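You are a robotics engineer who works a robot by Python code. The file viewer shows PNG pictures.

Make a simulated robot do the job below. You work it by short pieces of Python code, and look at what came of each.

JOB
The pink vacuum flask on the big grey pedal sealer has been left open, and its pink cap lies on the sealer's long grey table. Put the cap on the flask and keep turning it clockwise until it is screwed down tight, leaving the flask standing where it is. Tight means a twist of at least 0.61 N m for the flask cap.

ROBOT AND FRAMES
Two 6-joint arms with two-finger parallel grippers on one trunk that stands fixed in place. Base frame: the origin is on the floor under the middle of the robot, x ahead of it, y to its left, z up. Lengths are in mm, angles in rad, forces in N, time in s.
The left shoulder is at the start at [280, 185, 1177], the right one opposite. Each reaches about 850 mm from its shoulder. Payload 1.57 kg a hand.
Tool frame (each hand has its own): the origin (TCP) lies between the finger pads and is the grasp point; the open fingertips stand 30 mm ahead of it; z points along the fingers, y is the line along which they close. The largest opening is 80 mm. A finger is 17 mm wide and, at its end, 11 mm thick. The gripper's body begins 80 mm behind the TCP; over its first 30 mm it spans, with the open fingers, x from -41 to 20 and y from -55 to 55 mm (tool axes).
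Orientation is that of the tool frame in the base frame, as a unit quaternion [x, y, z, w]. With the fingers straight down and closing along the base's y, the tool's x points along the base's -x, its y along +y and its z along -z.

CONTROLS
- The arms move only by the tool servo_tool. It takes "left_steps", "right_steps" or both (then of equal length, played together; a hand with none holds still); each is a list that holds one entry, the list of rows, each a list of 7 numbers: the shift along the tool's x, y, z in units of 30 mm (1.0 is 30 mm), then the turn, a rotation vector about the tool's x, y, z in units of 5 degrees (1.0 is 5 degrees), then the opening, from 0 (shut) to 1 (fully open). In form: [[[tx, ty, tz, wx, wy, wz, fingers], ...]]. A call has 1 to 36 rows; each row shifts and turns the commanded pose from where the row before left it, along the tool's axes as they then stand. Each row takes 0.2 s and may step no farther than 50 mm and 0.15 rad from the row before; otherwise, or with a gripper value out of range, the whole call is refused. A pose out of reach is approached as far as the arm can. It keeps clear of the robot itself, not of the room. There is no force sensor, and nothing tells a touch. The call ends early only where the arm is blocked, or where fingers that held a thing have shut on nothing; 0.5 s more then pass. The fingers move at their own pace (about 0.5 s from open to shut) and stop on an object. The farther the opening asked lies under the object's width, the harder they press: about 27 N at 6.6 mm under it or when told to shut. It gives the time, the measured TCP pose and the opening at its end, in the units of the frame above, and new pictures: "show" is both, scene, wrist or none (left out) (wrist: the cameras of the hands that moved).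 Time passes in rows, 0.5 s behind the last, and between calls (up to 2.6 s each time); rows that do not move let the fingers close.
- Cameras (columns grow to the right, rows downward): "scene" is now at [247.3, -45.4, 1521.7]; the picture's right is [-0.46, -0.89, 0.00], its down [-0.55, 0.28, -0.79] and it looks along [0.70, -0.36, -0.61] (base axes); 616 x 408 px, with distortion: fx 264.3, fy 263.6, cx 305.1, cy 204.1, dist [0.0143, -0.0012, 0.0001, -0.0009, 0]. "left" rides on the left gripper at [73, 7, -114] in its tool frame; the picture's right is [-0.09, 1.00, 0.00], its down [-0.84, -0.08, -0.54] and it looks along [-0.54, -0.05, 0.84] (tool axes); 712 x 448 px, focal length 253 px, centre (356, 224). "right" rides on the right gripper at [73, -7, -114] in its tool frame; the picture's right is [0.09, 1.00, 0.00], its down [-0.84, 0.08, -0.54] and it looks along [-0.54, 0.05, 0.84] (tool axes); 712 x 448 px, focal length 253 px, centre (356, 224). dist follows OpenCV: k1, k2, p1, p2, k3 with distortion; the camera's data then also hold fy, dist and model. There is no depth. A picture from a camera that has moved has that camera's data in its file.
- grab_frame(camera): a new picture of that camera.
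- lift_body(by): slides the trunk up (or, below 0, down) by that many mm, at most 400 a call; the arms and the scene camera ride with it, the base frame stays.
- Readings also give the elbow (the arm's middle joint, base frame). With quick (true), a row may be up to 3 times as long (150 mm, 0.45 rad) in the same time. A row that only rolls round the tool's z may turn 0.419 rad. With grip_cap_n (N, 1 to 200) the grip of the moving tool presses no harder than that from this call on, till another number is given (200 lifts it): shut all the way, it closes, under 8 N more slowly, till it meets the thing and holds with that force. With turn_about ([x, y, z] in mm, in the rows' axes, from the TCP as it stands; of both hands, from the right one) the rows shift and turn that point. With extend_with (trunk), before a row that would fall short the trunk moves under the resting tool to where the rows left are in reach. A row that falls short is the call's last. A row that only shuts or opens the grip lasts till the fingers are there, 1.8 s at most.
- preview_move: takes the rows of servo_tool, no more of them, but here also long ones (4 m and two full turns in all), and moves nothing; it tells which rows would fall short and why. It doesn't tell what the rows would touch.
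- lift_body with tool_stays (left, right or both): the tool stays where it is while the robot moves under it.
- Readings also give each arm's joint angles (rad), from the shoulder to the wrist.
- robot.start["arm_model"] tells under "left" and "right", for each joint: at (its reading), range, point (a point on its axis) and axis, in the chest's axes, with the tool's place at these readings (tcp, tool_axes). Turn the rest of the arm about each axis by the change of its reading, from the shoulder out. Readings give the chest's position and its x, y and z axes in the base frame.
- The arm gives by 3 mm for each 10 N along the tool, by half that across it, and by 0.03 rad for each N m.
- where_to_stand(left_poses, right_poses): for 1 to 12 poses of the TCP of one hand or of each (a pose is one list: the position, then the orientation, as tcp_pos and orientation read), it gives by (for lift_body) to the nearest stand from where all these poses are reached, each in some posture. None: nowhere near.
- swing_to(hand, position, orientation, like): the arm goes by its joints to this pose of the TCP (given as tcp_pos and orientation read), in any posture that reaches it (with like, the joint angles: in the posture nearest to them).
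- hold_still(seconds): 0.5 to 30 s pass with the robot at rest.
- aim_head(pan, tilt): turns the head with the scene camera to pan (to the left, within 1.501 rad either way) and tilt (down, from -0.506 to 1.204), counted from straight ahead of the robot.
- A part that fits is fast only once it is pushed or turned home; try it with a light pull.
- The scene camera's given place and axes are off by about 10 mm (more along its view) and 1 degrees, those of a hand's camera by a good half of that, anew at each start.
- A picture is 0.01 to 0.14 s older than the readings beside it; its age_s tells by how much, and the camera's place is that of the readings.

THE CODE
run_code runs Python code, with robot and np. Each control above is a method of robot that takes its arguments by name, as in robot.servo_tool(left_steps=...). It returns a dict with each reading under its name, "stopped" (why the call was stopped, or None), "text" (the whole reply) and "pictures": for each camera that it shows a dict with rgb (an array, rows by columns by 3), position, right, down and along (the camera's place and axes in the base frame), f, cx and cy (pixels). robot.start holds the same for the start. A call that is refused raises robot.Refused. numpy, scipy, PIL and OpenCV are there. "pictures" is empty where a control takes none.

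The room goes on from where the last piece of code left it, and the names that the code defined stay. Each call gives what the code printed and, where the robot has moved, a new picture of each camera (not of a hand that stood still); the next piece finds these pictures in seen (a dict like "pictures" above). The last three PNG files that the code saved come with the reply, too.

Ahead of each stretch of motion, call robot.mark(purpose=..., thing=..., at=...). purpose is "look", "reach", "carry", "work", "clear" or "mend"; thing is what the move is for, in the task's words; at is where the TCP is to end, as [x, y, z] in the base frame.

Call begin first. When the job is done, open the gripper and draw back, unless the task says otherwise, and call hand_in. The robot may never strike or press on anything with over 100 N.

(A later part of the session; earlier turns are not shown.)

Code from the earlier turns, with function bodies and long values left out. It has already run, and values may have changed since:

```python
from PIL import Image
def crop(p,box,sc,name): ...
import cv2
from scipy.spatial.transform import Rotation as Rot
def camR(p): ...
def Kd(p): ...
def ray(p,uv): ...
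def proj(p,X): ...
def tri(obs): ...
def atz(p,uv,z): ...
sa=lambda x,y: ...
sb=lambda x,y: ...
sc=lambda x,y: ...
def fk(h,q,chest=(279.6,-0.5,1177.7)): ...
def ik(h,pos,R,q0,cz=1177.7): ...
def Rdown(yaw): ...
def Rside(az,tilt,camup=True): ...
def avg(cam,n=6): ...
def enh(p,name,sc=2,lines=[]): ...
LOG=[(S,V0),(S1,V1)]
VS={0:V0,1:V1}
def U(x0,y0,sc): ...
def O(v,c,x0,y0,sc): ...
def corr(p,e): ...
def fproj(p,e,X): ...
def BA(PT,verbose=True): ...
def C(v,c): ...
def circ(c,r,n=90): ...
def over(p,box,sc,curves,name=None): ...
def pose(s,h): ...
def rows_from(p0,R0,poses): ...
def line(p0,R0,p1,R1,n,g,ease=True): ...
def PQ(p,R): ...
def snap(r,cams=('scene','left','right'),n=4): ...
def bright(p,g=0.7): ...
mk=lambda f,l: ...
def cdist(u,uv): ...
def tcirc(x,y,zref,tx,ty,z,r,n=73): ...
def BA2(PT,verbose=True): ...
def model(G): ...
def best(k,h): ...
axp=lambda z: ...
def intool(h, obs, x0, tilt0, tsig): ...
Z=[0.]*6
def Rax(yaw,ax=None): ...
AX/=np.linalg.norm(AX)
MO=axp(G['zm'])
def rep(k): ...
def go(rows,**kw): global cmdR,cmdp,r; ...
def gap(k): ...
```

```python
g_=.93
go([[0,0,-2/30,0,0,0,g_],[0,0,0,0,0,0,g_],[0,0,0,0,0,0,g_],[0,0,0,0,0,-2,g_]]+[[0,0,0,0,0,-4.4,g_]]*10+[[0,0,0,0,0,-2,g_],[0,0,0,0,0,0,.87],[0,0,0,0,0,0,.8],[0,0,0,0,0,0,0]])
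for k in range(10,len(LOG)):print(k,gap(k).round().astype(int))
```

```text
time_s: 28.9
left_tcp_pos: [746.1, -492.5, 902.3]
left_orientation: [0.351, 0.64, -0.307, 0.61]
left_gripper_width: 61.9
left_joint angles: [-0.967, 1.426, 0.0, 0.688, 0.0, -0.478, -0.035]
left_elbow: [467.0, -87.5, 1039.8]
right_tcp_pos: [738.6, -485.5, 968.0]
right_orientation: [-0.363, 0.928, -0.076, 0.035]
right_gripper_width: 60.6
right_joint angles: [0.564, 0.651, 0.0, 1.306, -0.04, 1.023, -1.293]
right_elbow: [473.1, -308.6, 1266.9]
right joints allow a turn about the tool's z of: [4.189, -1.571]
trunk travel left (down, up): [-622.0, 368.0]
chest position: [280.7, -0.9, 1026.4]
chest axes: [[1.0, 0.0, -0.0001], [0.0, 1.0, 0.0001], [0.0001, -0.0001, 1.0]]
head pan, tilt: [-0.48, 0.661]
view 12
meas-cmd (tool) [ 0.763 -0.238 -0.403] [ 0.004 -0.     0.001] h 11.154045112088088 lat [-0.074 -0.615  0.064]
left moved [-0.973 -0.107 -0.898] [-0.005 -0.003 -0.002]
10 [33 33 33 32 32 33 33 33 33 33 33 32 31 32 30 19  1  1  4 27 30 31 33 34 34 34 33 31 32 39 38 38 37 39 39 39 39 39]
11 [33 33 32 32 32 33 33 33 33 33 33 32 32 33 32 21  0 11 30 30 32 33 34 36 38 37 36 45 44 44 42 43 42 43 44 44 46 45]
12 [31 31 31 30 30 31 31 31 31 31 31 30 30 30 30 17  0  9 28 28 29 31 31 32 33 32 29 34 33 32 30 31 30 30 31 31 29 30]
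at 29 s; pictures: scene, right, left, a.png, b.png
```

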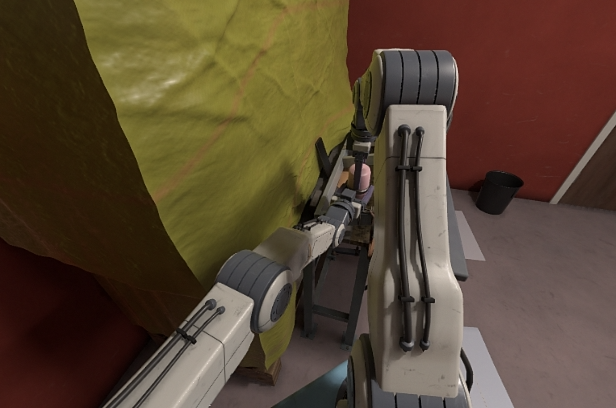

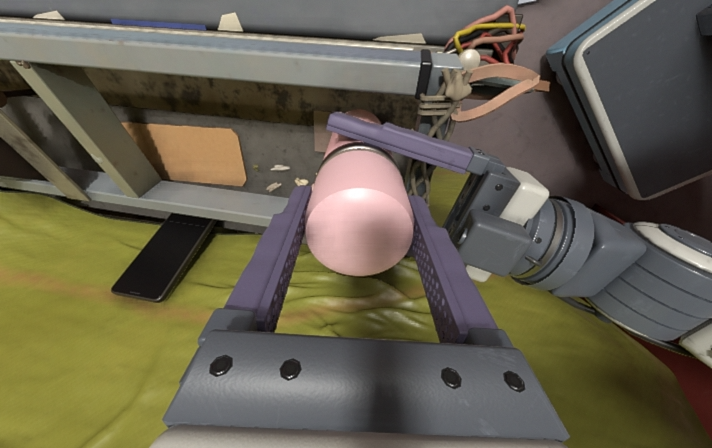

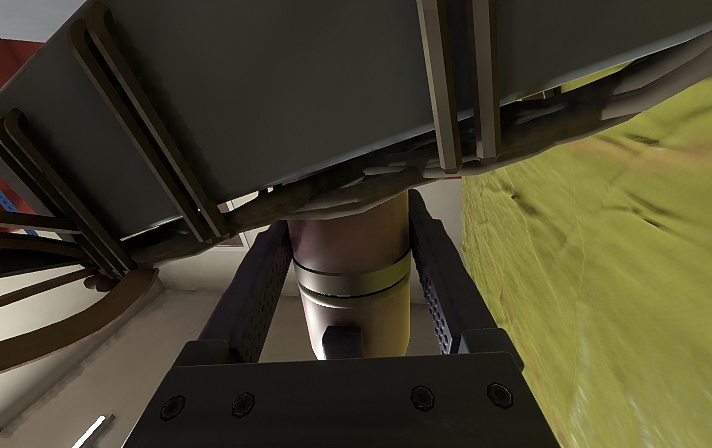

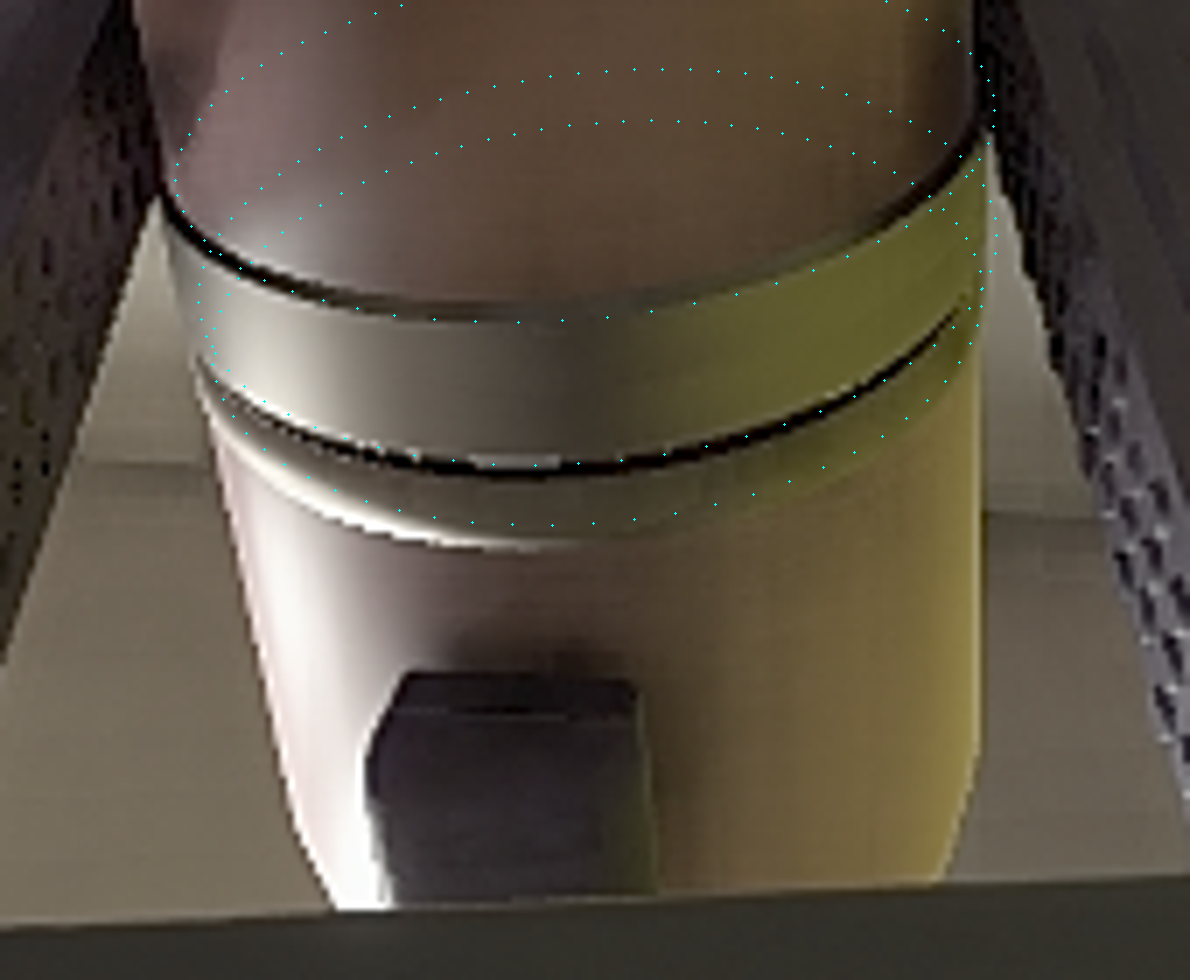

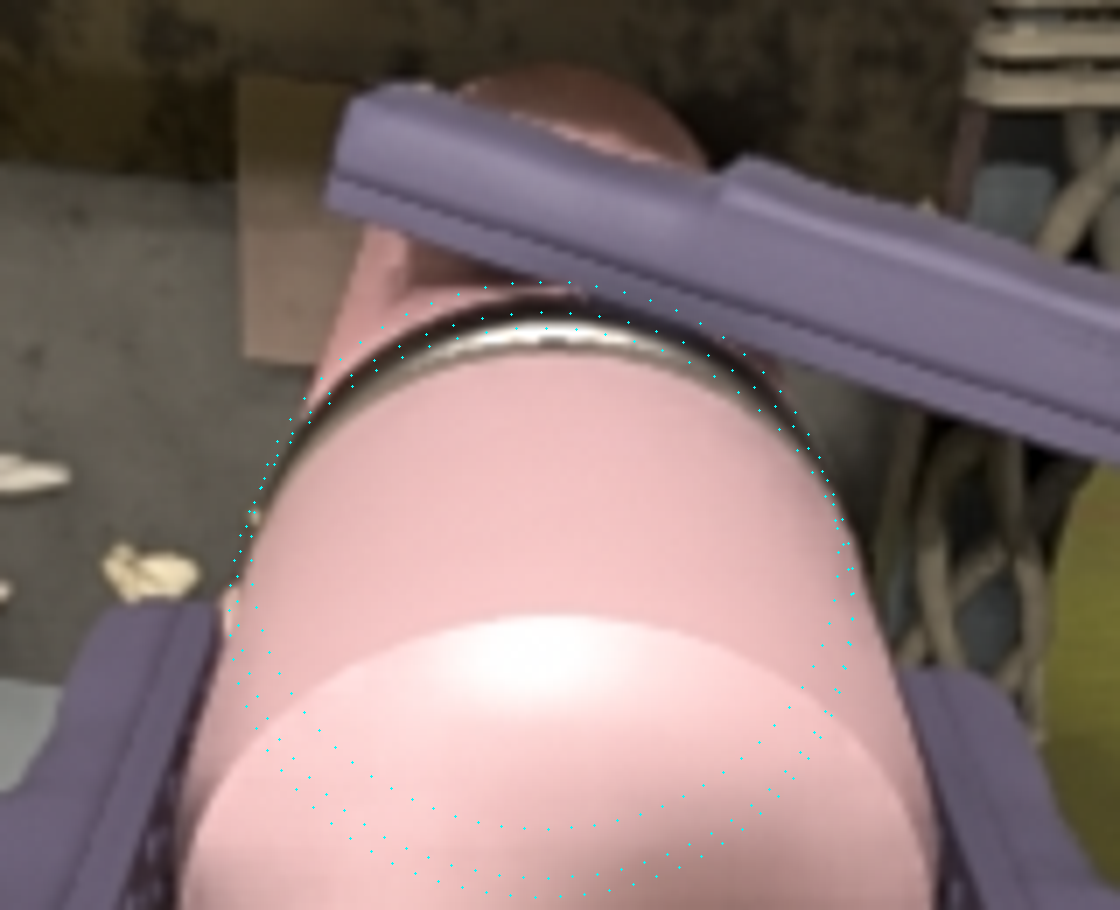

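```python
go([[0,0,.7/30,0,0,1.6,0]]+[[0,0,0,0,0,2.4,0]]*4+[[0,0,.3/30,0,0,.8,0]])
for k in range(11,len(LOG)):print(k,gap(k).round().astype(int))
```

```text
time_s: 30.6
left_tcp_pos: [746.0, -492.1, 902.2]
left_orientation: [0.355, 0.64, -0.311, 0.606]
left_gripper_width: 61.4
left_joint angles: [-0.962, 1.426, 0.0, 0.691, -0.042, -0.476, 0.003]
left_elbow: [467.3, -83.8, 1038.8]
right_tcp_pos: [738.9, -485.5, 967.7]
right_orientation: [0.141, 0.987, -0.049, 0.062]
right_gripper_width: 60.6
right_joint angles: [0.562, 0.658, 0.0, 1.295, -0.045, 1.033, -0.257]
right_elbow: [470.9, -308.3, 1266.0]
right joints allow a turn about the tool's z of: [3.142, -2.618]
trunk travel left (down, up): [-622.0, 368.0]
chest position: [280.6, -1.0, 1026.4]
chest axes: [[1.0, 0.0, 0.0], [0.0, 1.0, 0.0001], [0.0, -0.0001, 1.0]]
head pan, tilt: [-0.48, 0.661]
view 13
meas-cmd (tool) [-0.357 -0.752 -1.541] [ 0.003  0.007 -0.014] h 11.291370116666611 lat [ 0.439 -0.741  0.139]
left moved [-0.524  0.015 -1.668] [-0.003  0.003 -0.015]
11 [33 33 32 32 32 33 33 33 33 33 33 32 32 33 32 21  0 11 30 30 32 33 34 36 38 37 36 45 44 44 42 43 42 43 44 44 46 45]
12 [31 31 31 30 30 31 31 31 31 31 31 30 30 30 30 17  0  9 28 28 29 31 31 32 33 32 29 34 33 32 30 31 30 30 31 31 29 30]
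13 [31 31 31 31 31 30 31 31 32 32 31 31 31 31 30 32 29  7 15 34 32 33 34 35 35 36 36 35 44 41 41 41 41 42 43 43 44 44]
at 31 s; pictures: scene, right, left, a.png, b.png
```

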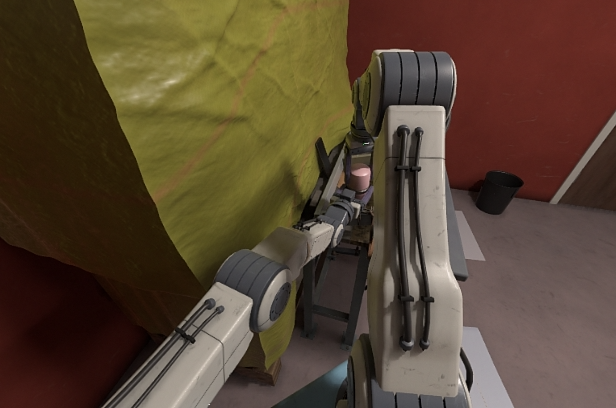

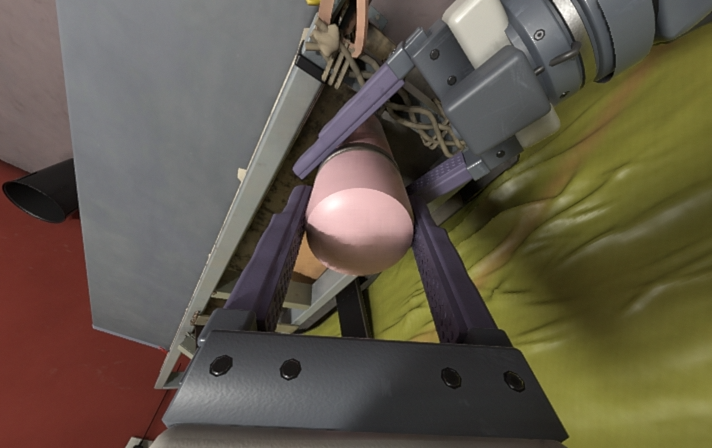

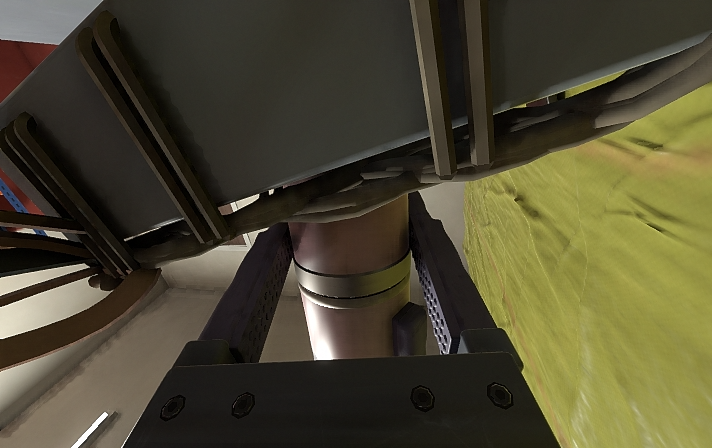

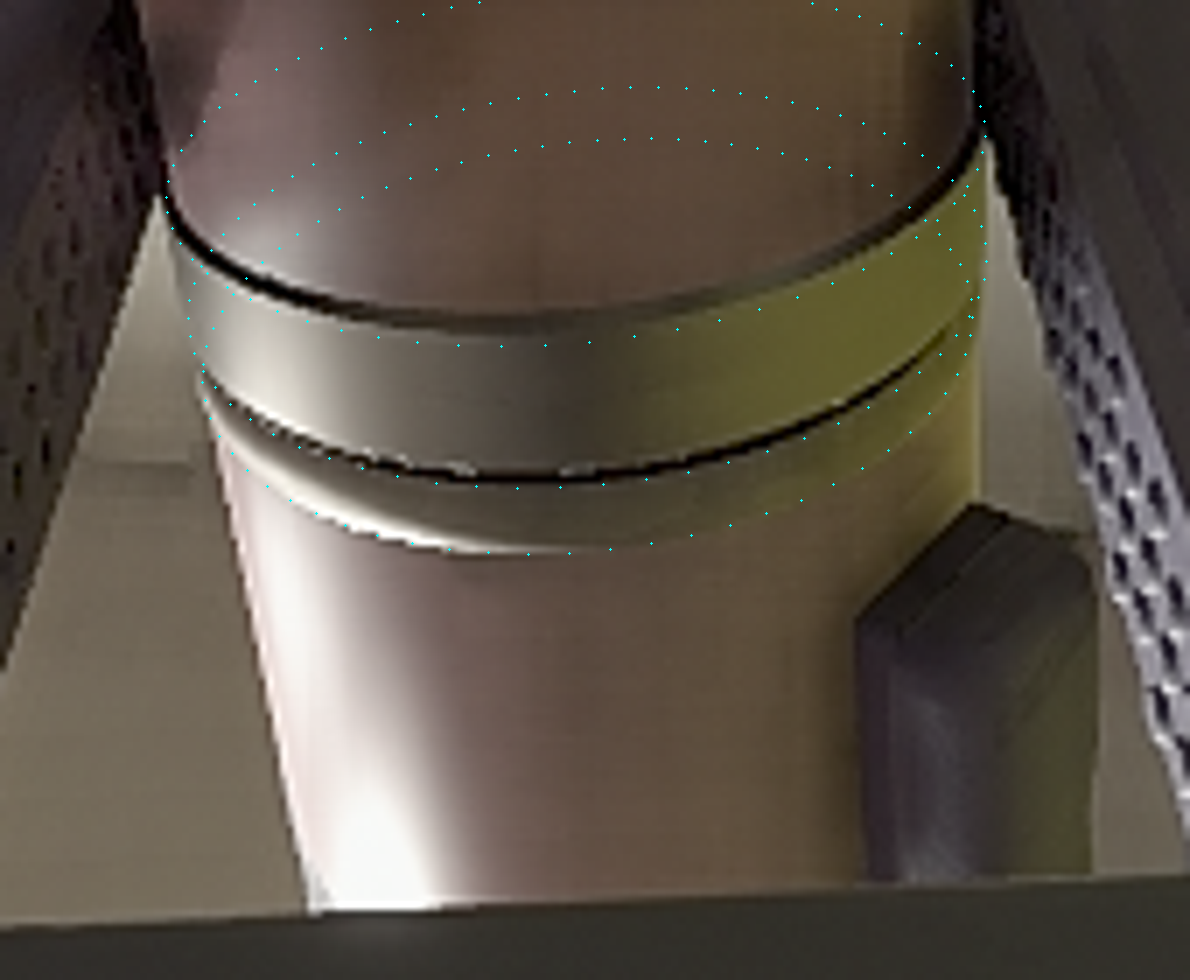

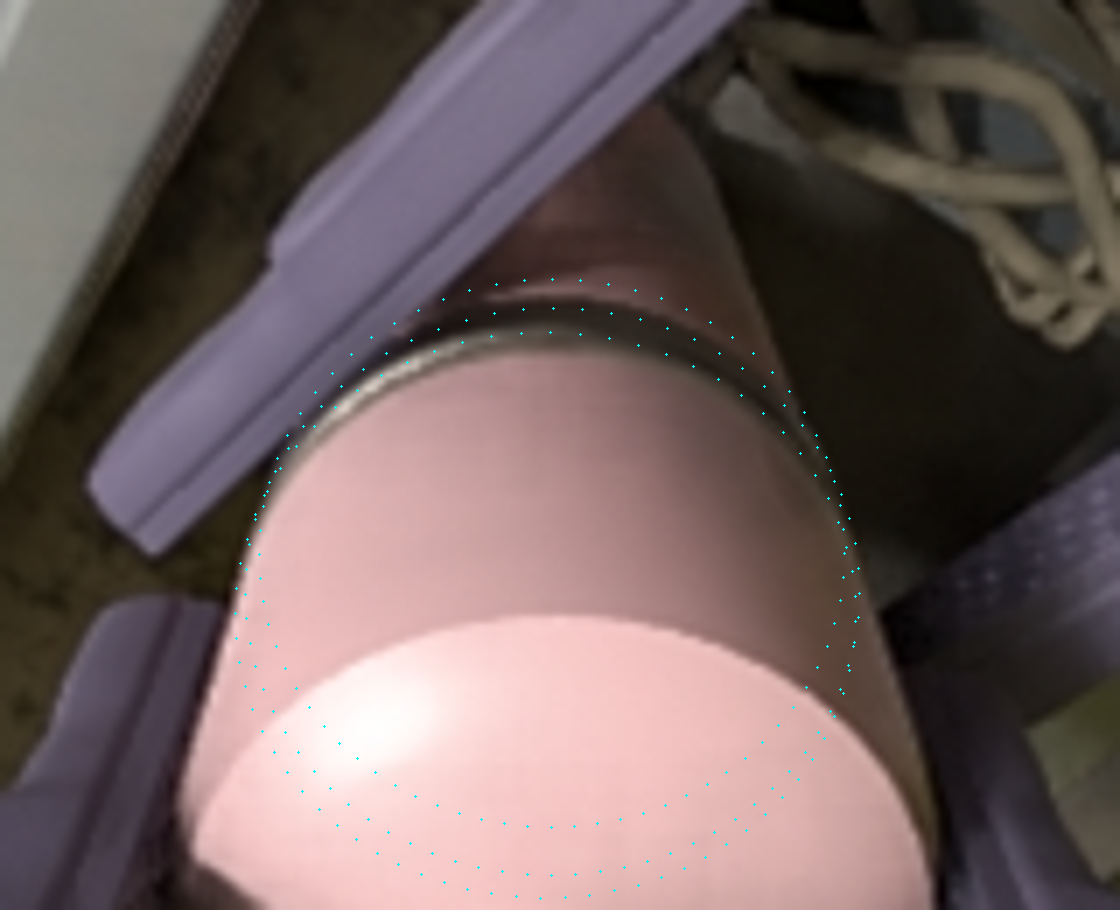

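```python
Vn={c:avg(c,8) for c in('left','right')}
def gray(p): return cv2.cvtColor(np.clip(p['rgb'],0,255).astype(np.float32),cv2.COLOR_RGB2GRAY)
def hp(p):
    g=np.log(gray(p)+8);g=cv2.GaussianBlur(g,(0,0),.8)-cv2.GaussianBlur(g,(0,0),6);return np.clip(128+400*g,0,255).astype(np.uint8)
msk=np.zeros((448,712),np.uint8);msk[150:330,560:700]=255;msk[330:435,610:700]=255;msk[185:260,500:560]=255;msk[405:445,70:115]=255
def lrot(pa,pb):
    a,b=hp(pa),hp(pb);k=cv2.goodFeaturesToTrack(a,60,.03,6,mask=msk);k2,st,_=cv2.calcOpticalFlowPyrLK(a,b,k,None,winSize=(21,21),maxLevel=2)
    d=(k2-k)[:,0];k=k[:,0];lamp=k[:,0]<200
    return np.median(d[lamp],0),np.median(d[(k[:,0]>480)&(k[:,0]<570)],0),np.median(d[k[:,0]>600],0)
for k in range(6,len(LOG)):print(k,lrot(VS[12]['left'],VS[k]['left']))
print('now',lrot(VS[12]['left'],Vn['left']))
def gapw(p):
    im=p['rgb'][:,:,1].astype(float);o=[]
    for x in range(358,385):
        c=im[286:304,x];i=c.argmin()+286;s=im[i-4:i+5,x];b=(s[:2].mean()+s[-2:].mean())/2;o.append((1-s/b).sum())
    return np.mean(o)
for k in range(10,len(LOG)):print(k,gapw(VS[k]['left']))
print('now',gapw(Vn['left']))
for h in('left','right'):print(h,Rot.from_matrix(camR(Vn[h])@camR(VS[13][h]).T).as_rotvec())
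ims=[np.array(Image.fromarray(np.clip(p['rgb']*3,0,255).astype(np.uint8)).crop((285,200,420,330)).resize((675,650),Image.BICUBIC)) for p in (VS[11]['left'],VS[12]['left'],VS[13]['left'],Vn['left'])]
Image.fromarray(np.vstack([np.hstack(ims[:2]),np.hstack(ims[2:])])).save('a.png')
```

```text
6 (array([1.047, 0.033], dtype=float32), array([-0.302,  1.023], dtype=float32), array([-0.331,  0.442], dtype=float32))
7 (array([-1.175,  2.902], dtype=float32), array([-0.184,  1.064], dtype=float32), array([-0.053,  0.281], dtype=float32))
8 (array([0.123, 0.24 ], dtype=float32), array([-0.561,  1.669], dtype=float32), array([-0.651,  1.097], dtype=float32))
9 (array([0.811, 1.071], dtype=float32), array([0.558, 0.205], dtype=float32), array([ 0.647, -0.438], dtype=float32))
10 (array([-2.14 ,  0.195], dtype=float32), array([-0.654,  1.417], dtype=float32), array([-1.5  ,  1.757], dtype=float32))
11 (array([-1.626, -0.227], dtype=float32), array([-0.222,  1.014], dtype=float32), array([-0.557,  1.669], dtype=float32))
12 (array([0., 0.], dtype=float32), array([0., 0.], dtype=float32), array([0., 0.], dtype=float32))
13 (array([ 2.656, -3.011], dtype=float32), array([3.126, 2.737], dtype=float32), array([3.285, 4.599], dtype=float32))
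now (array([ 2.852, -3.217], dtype=float32), array([3.12, 2.74], dtype=float32), array([3.311, 4.602], dtype=float32))
10 2.646993572374413
11 2.089426840314008
12 2.064897032934066
13 1.5844664338174415
now 1.5719142634295187
left [0. 0. 0.]
right [0. 0. 0.]
at 31 s; pictures: a.png
```

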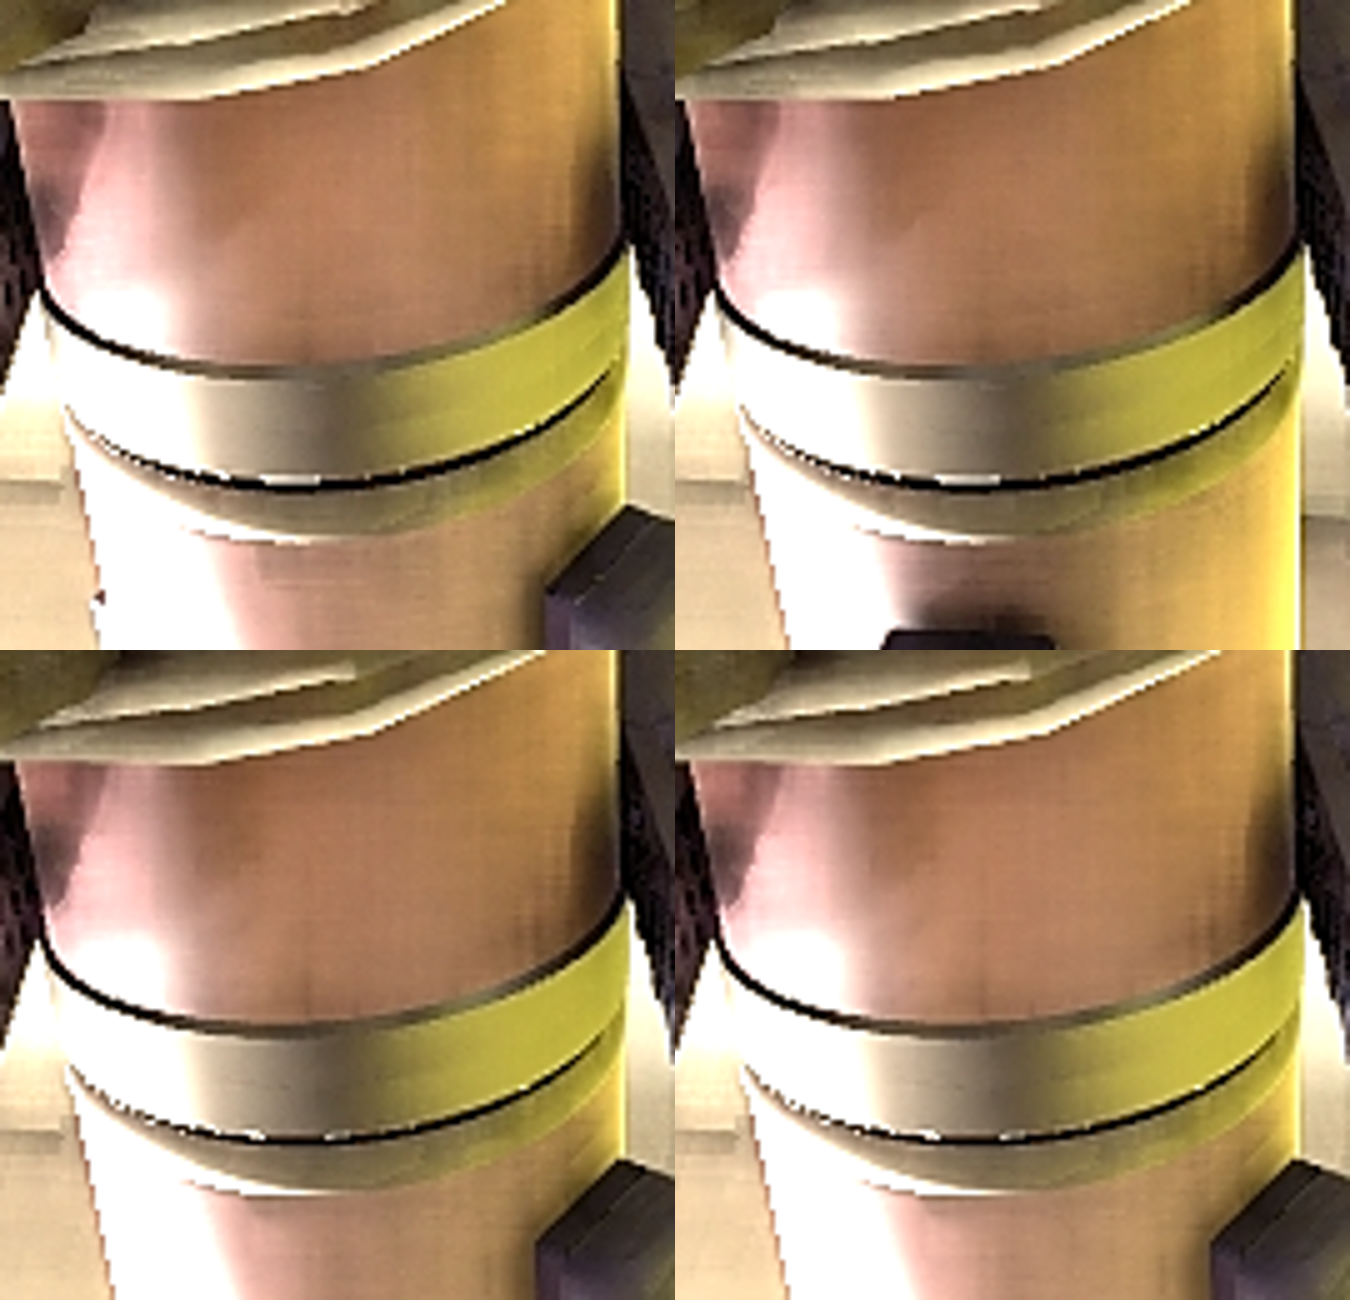

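```python
go([[0,0,2.5/30,0,0,.1,0],[0,0,1/30,0,0,.4,0],[0,0,0,0,0,.6,0],[0,0,0,0,0,.6,0],[0,0,0,0,0,.3,0]])
k=len(LOG)-1;print(lrot(VS[12]['left'],VS[k]['left']),gapw(VS[k]['left']),gap(k).round())
```

```text
time_s: 31.9
left_tcp_pos: [745.8, -492.3, 901.3]
left_orientation: [0.356, 0.64, -0.317, 0.603]
left_gripper_width: 60.7
left_joint angles: [-0.96, 1.428, 0.0, 0.684, -0.068, -0.469, 0.035]
left_elbow: [468.6, -87.4, 1038.5]
right_tcp_pos: [738.3, -484.8, 967.1]
right_orientation: [0.221, 0.972, -0.052, 0.066]
right_gripper_width: 60.6
right_joint angles: [0.557, 0.658, 0.0, 1.297, -0.063, 1.028, -0.08]
right_elbow: [469.7, -306.2, 1266.7]
right joints allow a turn about the tool's z of: [2.967, -2.793]
trunk travel left (down, up): [-622.0, 368.0]
chest position: [280.5, -0.9, 1026.5]
chest axes: [[1.0, -0.0001, 0.0002], [0.0001, 1.0, 0.0], [-0.0002, 0.0, 1.0]]
head pan, tilt: [-0.48, 0.661]
view 14
meas-cmd (tool) [ 0.033 -0.669 -4.069] [ 0.02   0.002 -0.027] h 10.320726271760549 lat [-0.012 -0.499  0.057]
left moved [-1.492  0.047 -1.961] [-0.007  0.01  -0.024]
(array([ 0.496, -4.555], dtype=float32), array([5.273, 4.656], dtype=float32), array([6.897, 7.884], dtype=float32)) 1.6673680855697373 [32. 31. 31. 31. 31. 31. 31. 31. 32. 32. 31. 31. 30. 31. 30. 13.  7. 32. 31. 31. 33. 34. 35. 37. 37. 35. 40. 44. 43. 42. 42. 42. 42. 42. 43. 43. 43. 44.]
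at 32 s; pictures: scene, right, left, a.png, b.png
```

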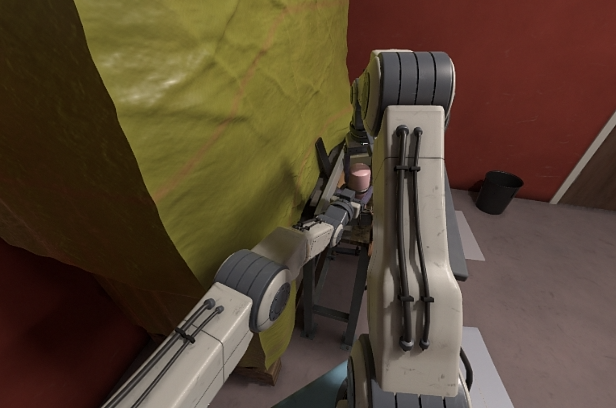

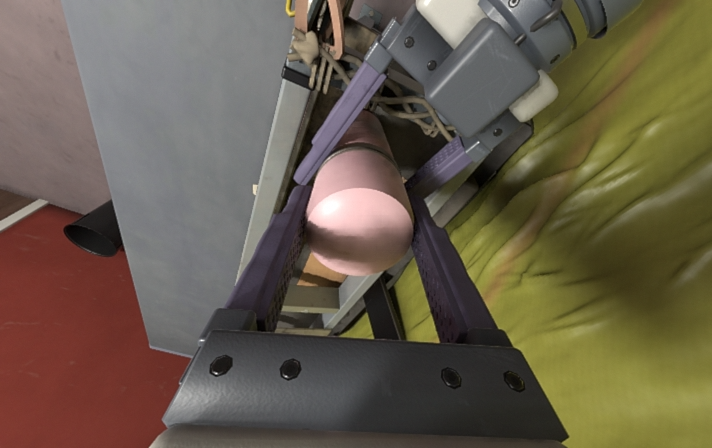

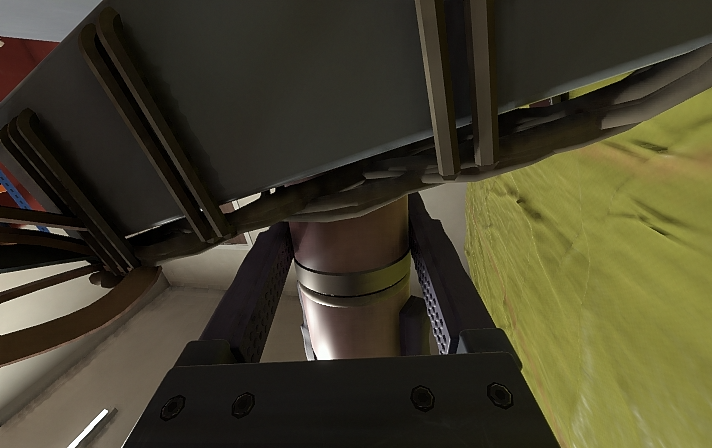

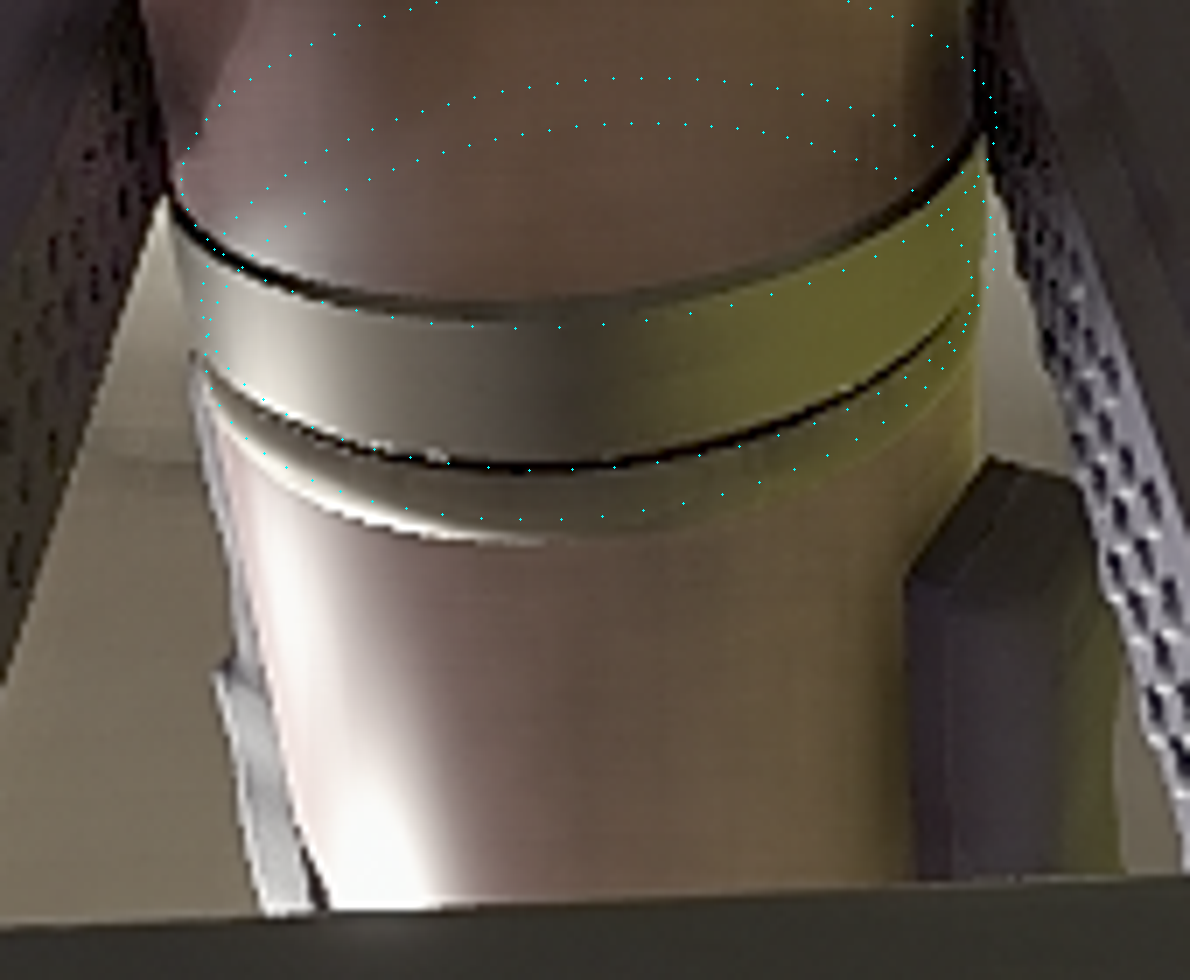

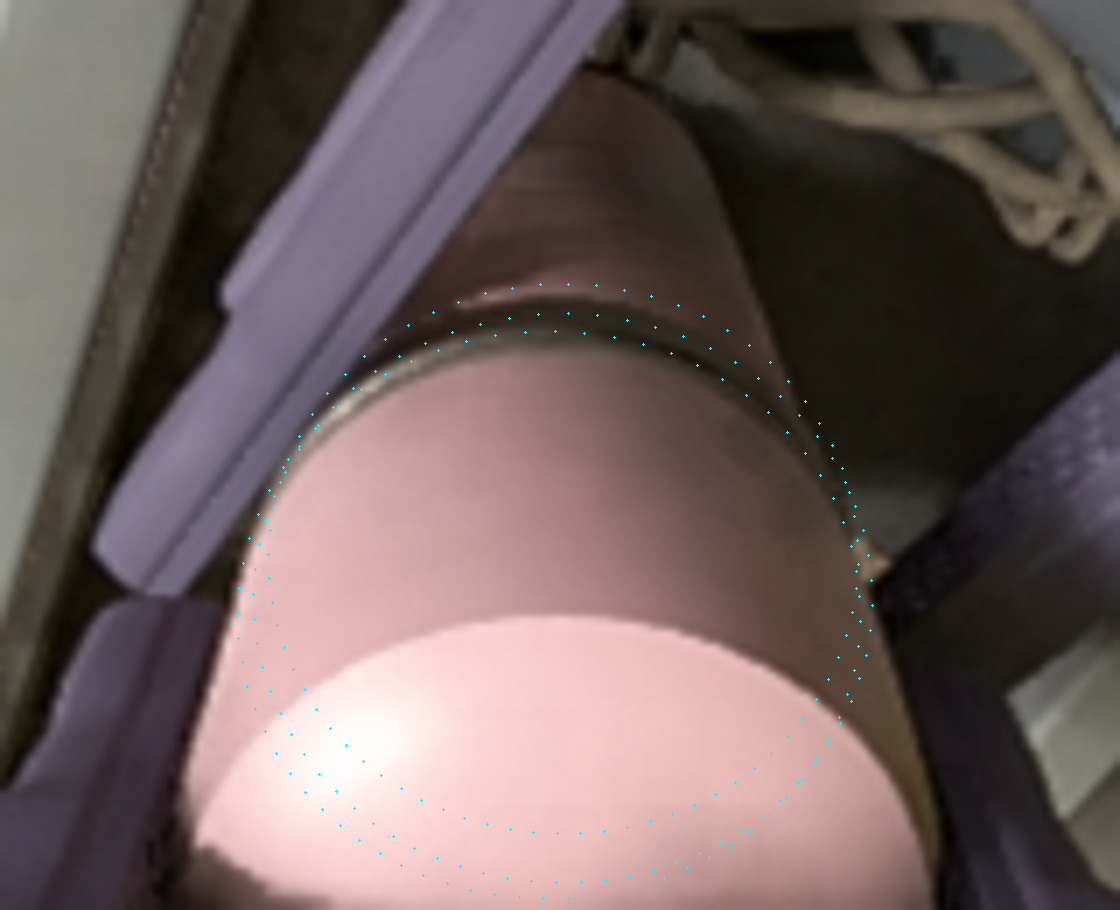

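```python
robot.mark(purpose="clear",thing="pink cap",at=[*map(float,MO+AX*95)])
go([[0,0,0,0,0,0,.8],[0,0,-3/30,0,0,0,.93],[0,0,-1/30,0,0,0,.93]])
k=len(LOG)-1;print(lrot(VS[12]['left'],VS[k]['left']),gapw(VS[k]['left']),gap(k).round())
for h in('left','right'):
    w=Rot.from_matrix(best(k,h)[1]@best(14,h)[1].T).as_rotvec();print(h,'spring-back',w,w@AX,'Nm',abs(w@AX)/.03)
```

```text
time_s: 33.1
left_tcp_pos: [747.4, -492.3, 901.6]
left_orientation: [0.351, 0.641, -0.307, 0.609]
left_gripper_width: 61.1
left_joint angles: [-0.967, 1.429, 0.0, 0.682, 0.0, -0.471, -0.033]
left_elbow: [465.3, -88.1, 1037.4]
right_tcp_pos: [738.0, -484.1, 968.2]
right_orientation: [0.235, 0.969, -0.04, 0.068]
right_gripper_width: 74.9
right_joint angles: [0.565, 0.656, 0.0, 1.299, -0.038, 1.033, -0.073]
right_elbow: [473.9, -306.3, 1265.4]
right joints allow a turn about the tool's z of: [2.967, -2.793]
trunk travel left (down, up): [-622.0, 368.0]
chest position: [280.0, 0.6, 1025.9]
chest axes: [[1.0, 0.0001, -0.0002], [-0.0001, 1.0, 0.0002], [0.0002, -0.0002, 1.0]]
head pan, tilt: [-0.48, 0.661]
view 15
meas-cmd (tool) [ 1.374 -0.784 -0.618] [-0.001  0.005  0.002] h 10.872525837063991 lat [-1.246 -0.006 -0.147]
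left moved [ 0.509  0.416 -2.461] [-0.003 -0.001 -0.001]
(array([-0.197,  0.31 ], dtype=float32), array([-0.242,  1.56 ], dtype=float32), array([-0.648,  2.345], dtype=float32)) 1.4907559334703782 [33. 33. 33. 32. 32. 34. 34. 33. 33. 33. 33. 33. 33. 32. 33. 25.  4. 20. 32. 32. 34. 35. 35. 38. 38. 37. 38. 47. 43. 43. 43. 42. 43. 44. 45. 46. 46. 45.]
left spring-back [ 0.004 -0.011  0.022] 0.020202315325923165 Nm 0.6734105108641055
right spring-back [ 0.023 -0.01  -0.025] -0.029037463306451777 Nm 0.9679154435483925
at 33 s; pictures: scene, right, left, a.png, b.png
```

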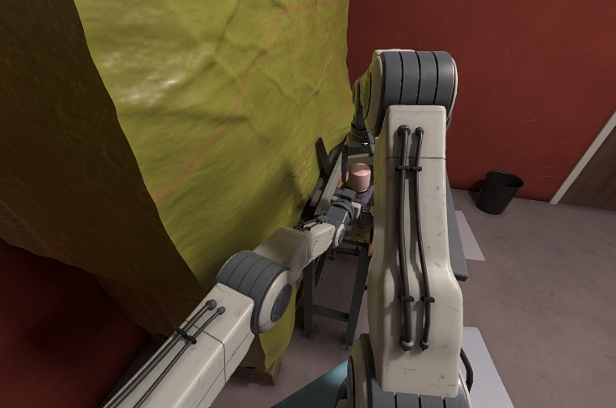

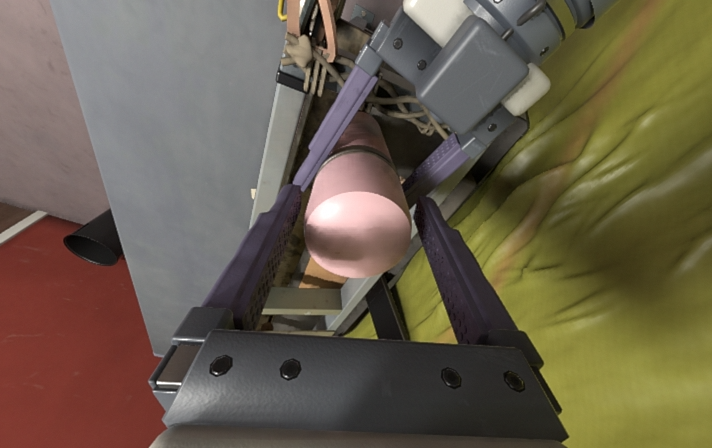

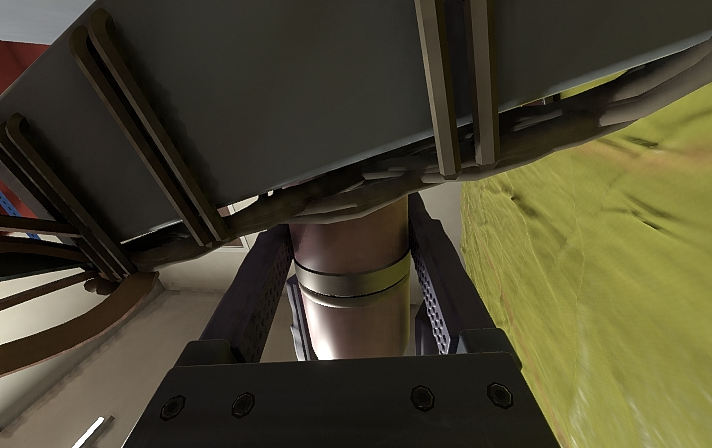

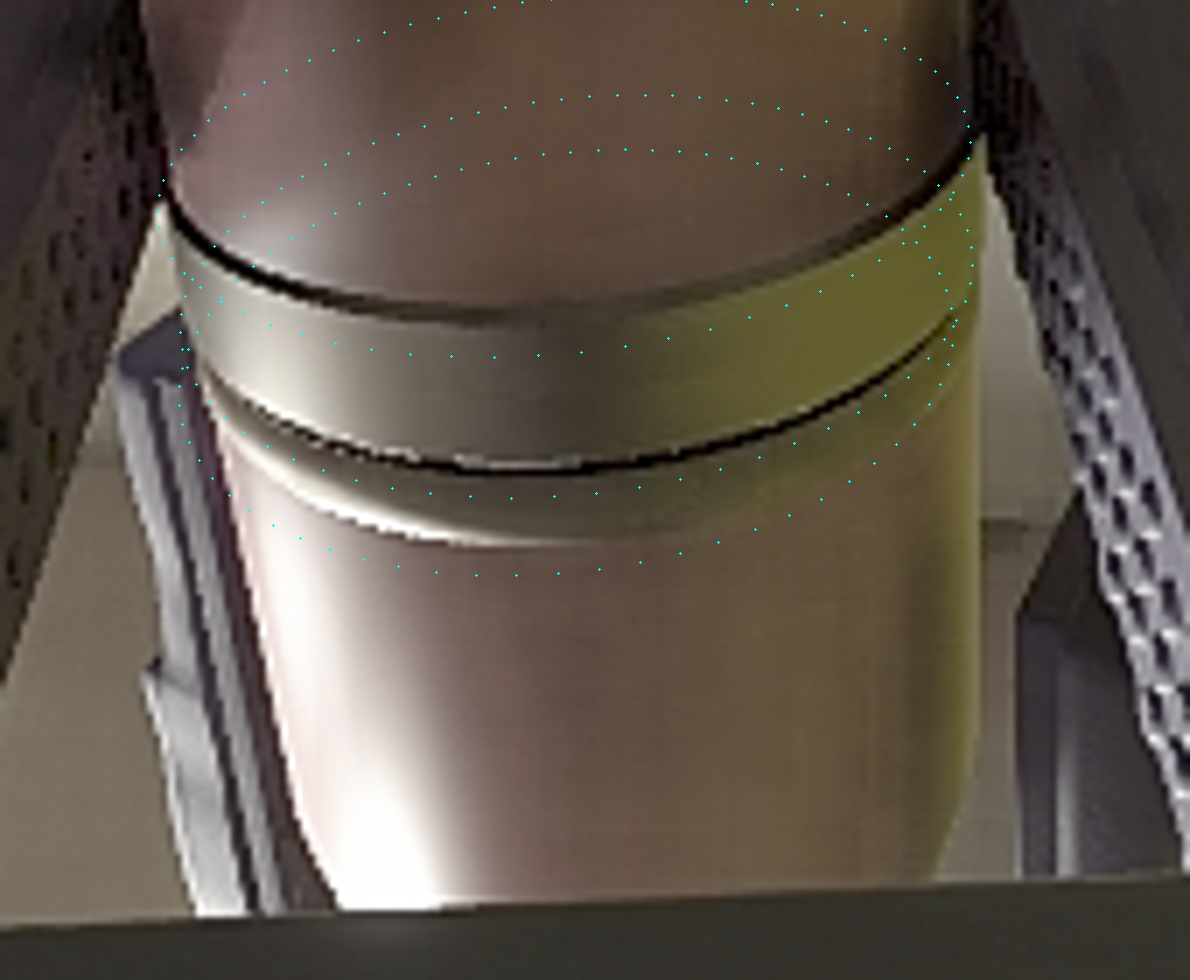

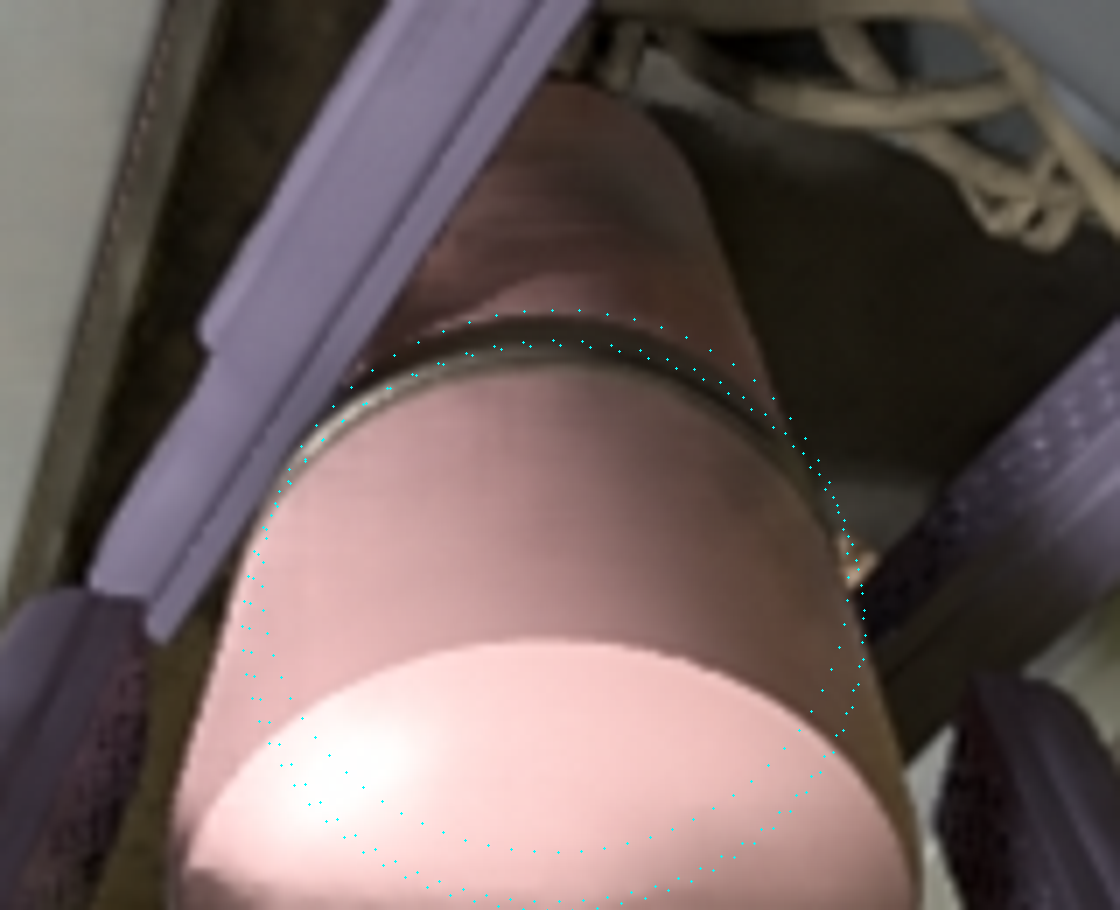

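```python
robot.mark(purpose="clear",thing="pink vacuum flask",at=[684,-402,912])
r=robot.servo_tool(left_steps=[[Z+[.76],Z+[.83],Z+[.95]]]);print(r['text']);snap(r);rep(len(LOG)-1)
ims=[np.array(Image.fromarray(np.clip(VS[k]['scene']['rgb']*1.4,0,255).astype(np.uint8)).crop((325,145,395,235)).resize((560,720),Image.BICUBIC)) for k in (5,len(LOG)-1)]
Image.fromarray(np.hstack(ims)).save('c.png')
```

```text
time_s: 34.2
left_tcp_pos: [746.2, -493.3, 902.4]
left_orientation: [0.35, 0.641, -0.307, 0.611]
left_gripper_width: 76.3
left_joint angles: [-0.969, 1.429, 0.0, 0.684, 0.0, -0.476, -0.035]
left_elbow: [465.3, -88.1, 1037.4]
right_tcp_pos: [738.0, -483.8, 968.2]
right_orientation: [0.235, 0.969, -0.04, 0.068]
right_gripper_width: 74.9
right_joint angles: [0.564, 0.656, 0.0, 1.299, -0.038, 1.033, -0.073]
right_elbow: [473.9, -306.3, 1265.4]
left joints allow a turn about the tool's z of: [2.967, -2.967]
trunk travel left (down, up): [-622.0, 368.0]
chest position: [279.9, 0.7, 1026.0]
chest axes: [[1.0, 0.0, -0.0001], [0.0, 1.0, 0.0001], [0.0001, -0.0001, 1.0]]
head pan, tilt: [-0.48, 0.661]
view 16
meas-cmd (tool) [ 1.54  -0.575 -0.647] [-0.001  0.005  0.002] h 10.901831198362737 lat [-1.296  0.254 -0.184]
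left moved [-1.123 -0.032 -1.738] [-0.006 -0.003  0.   ]
at 34 s; pictures: scene, left, a.png, b.png, c.png
```

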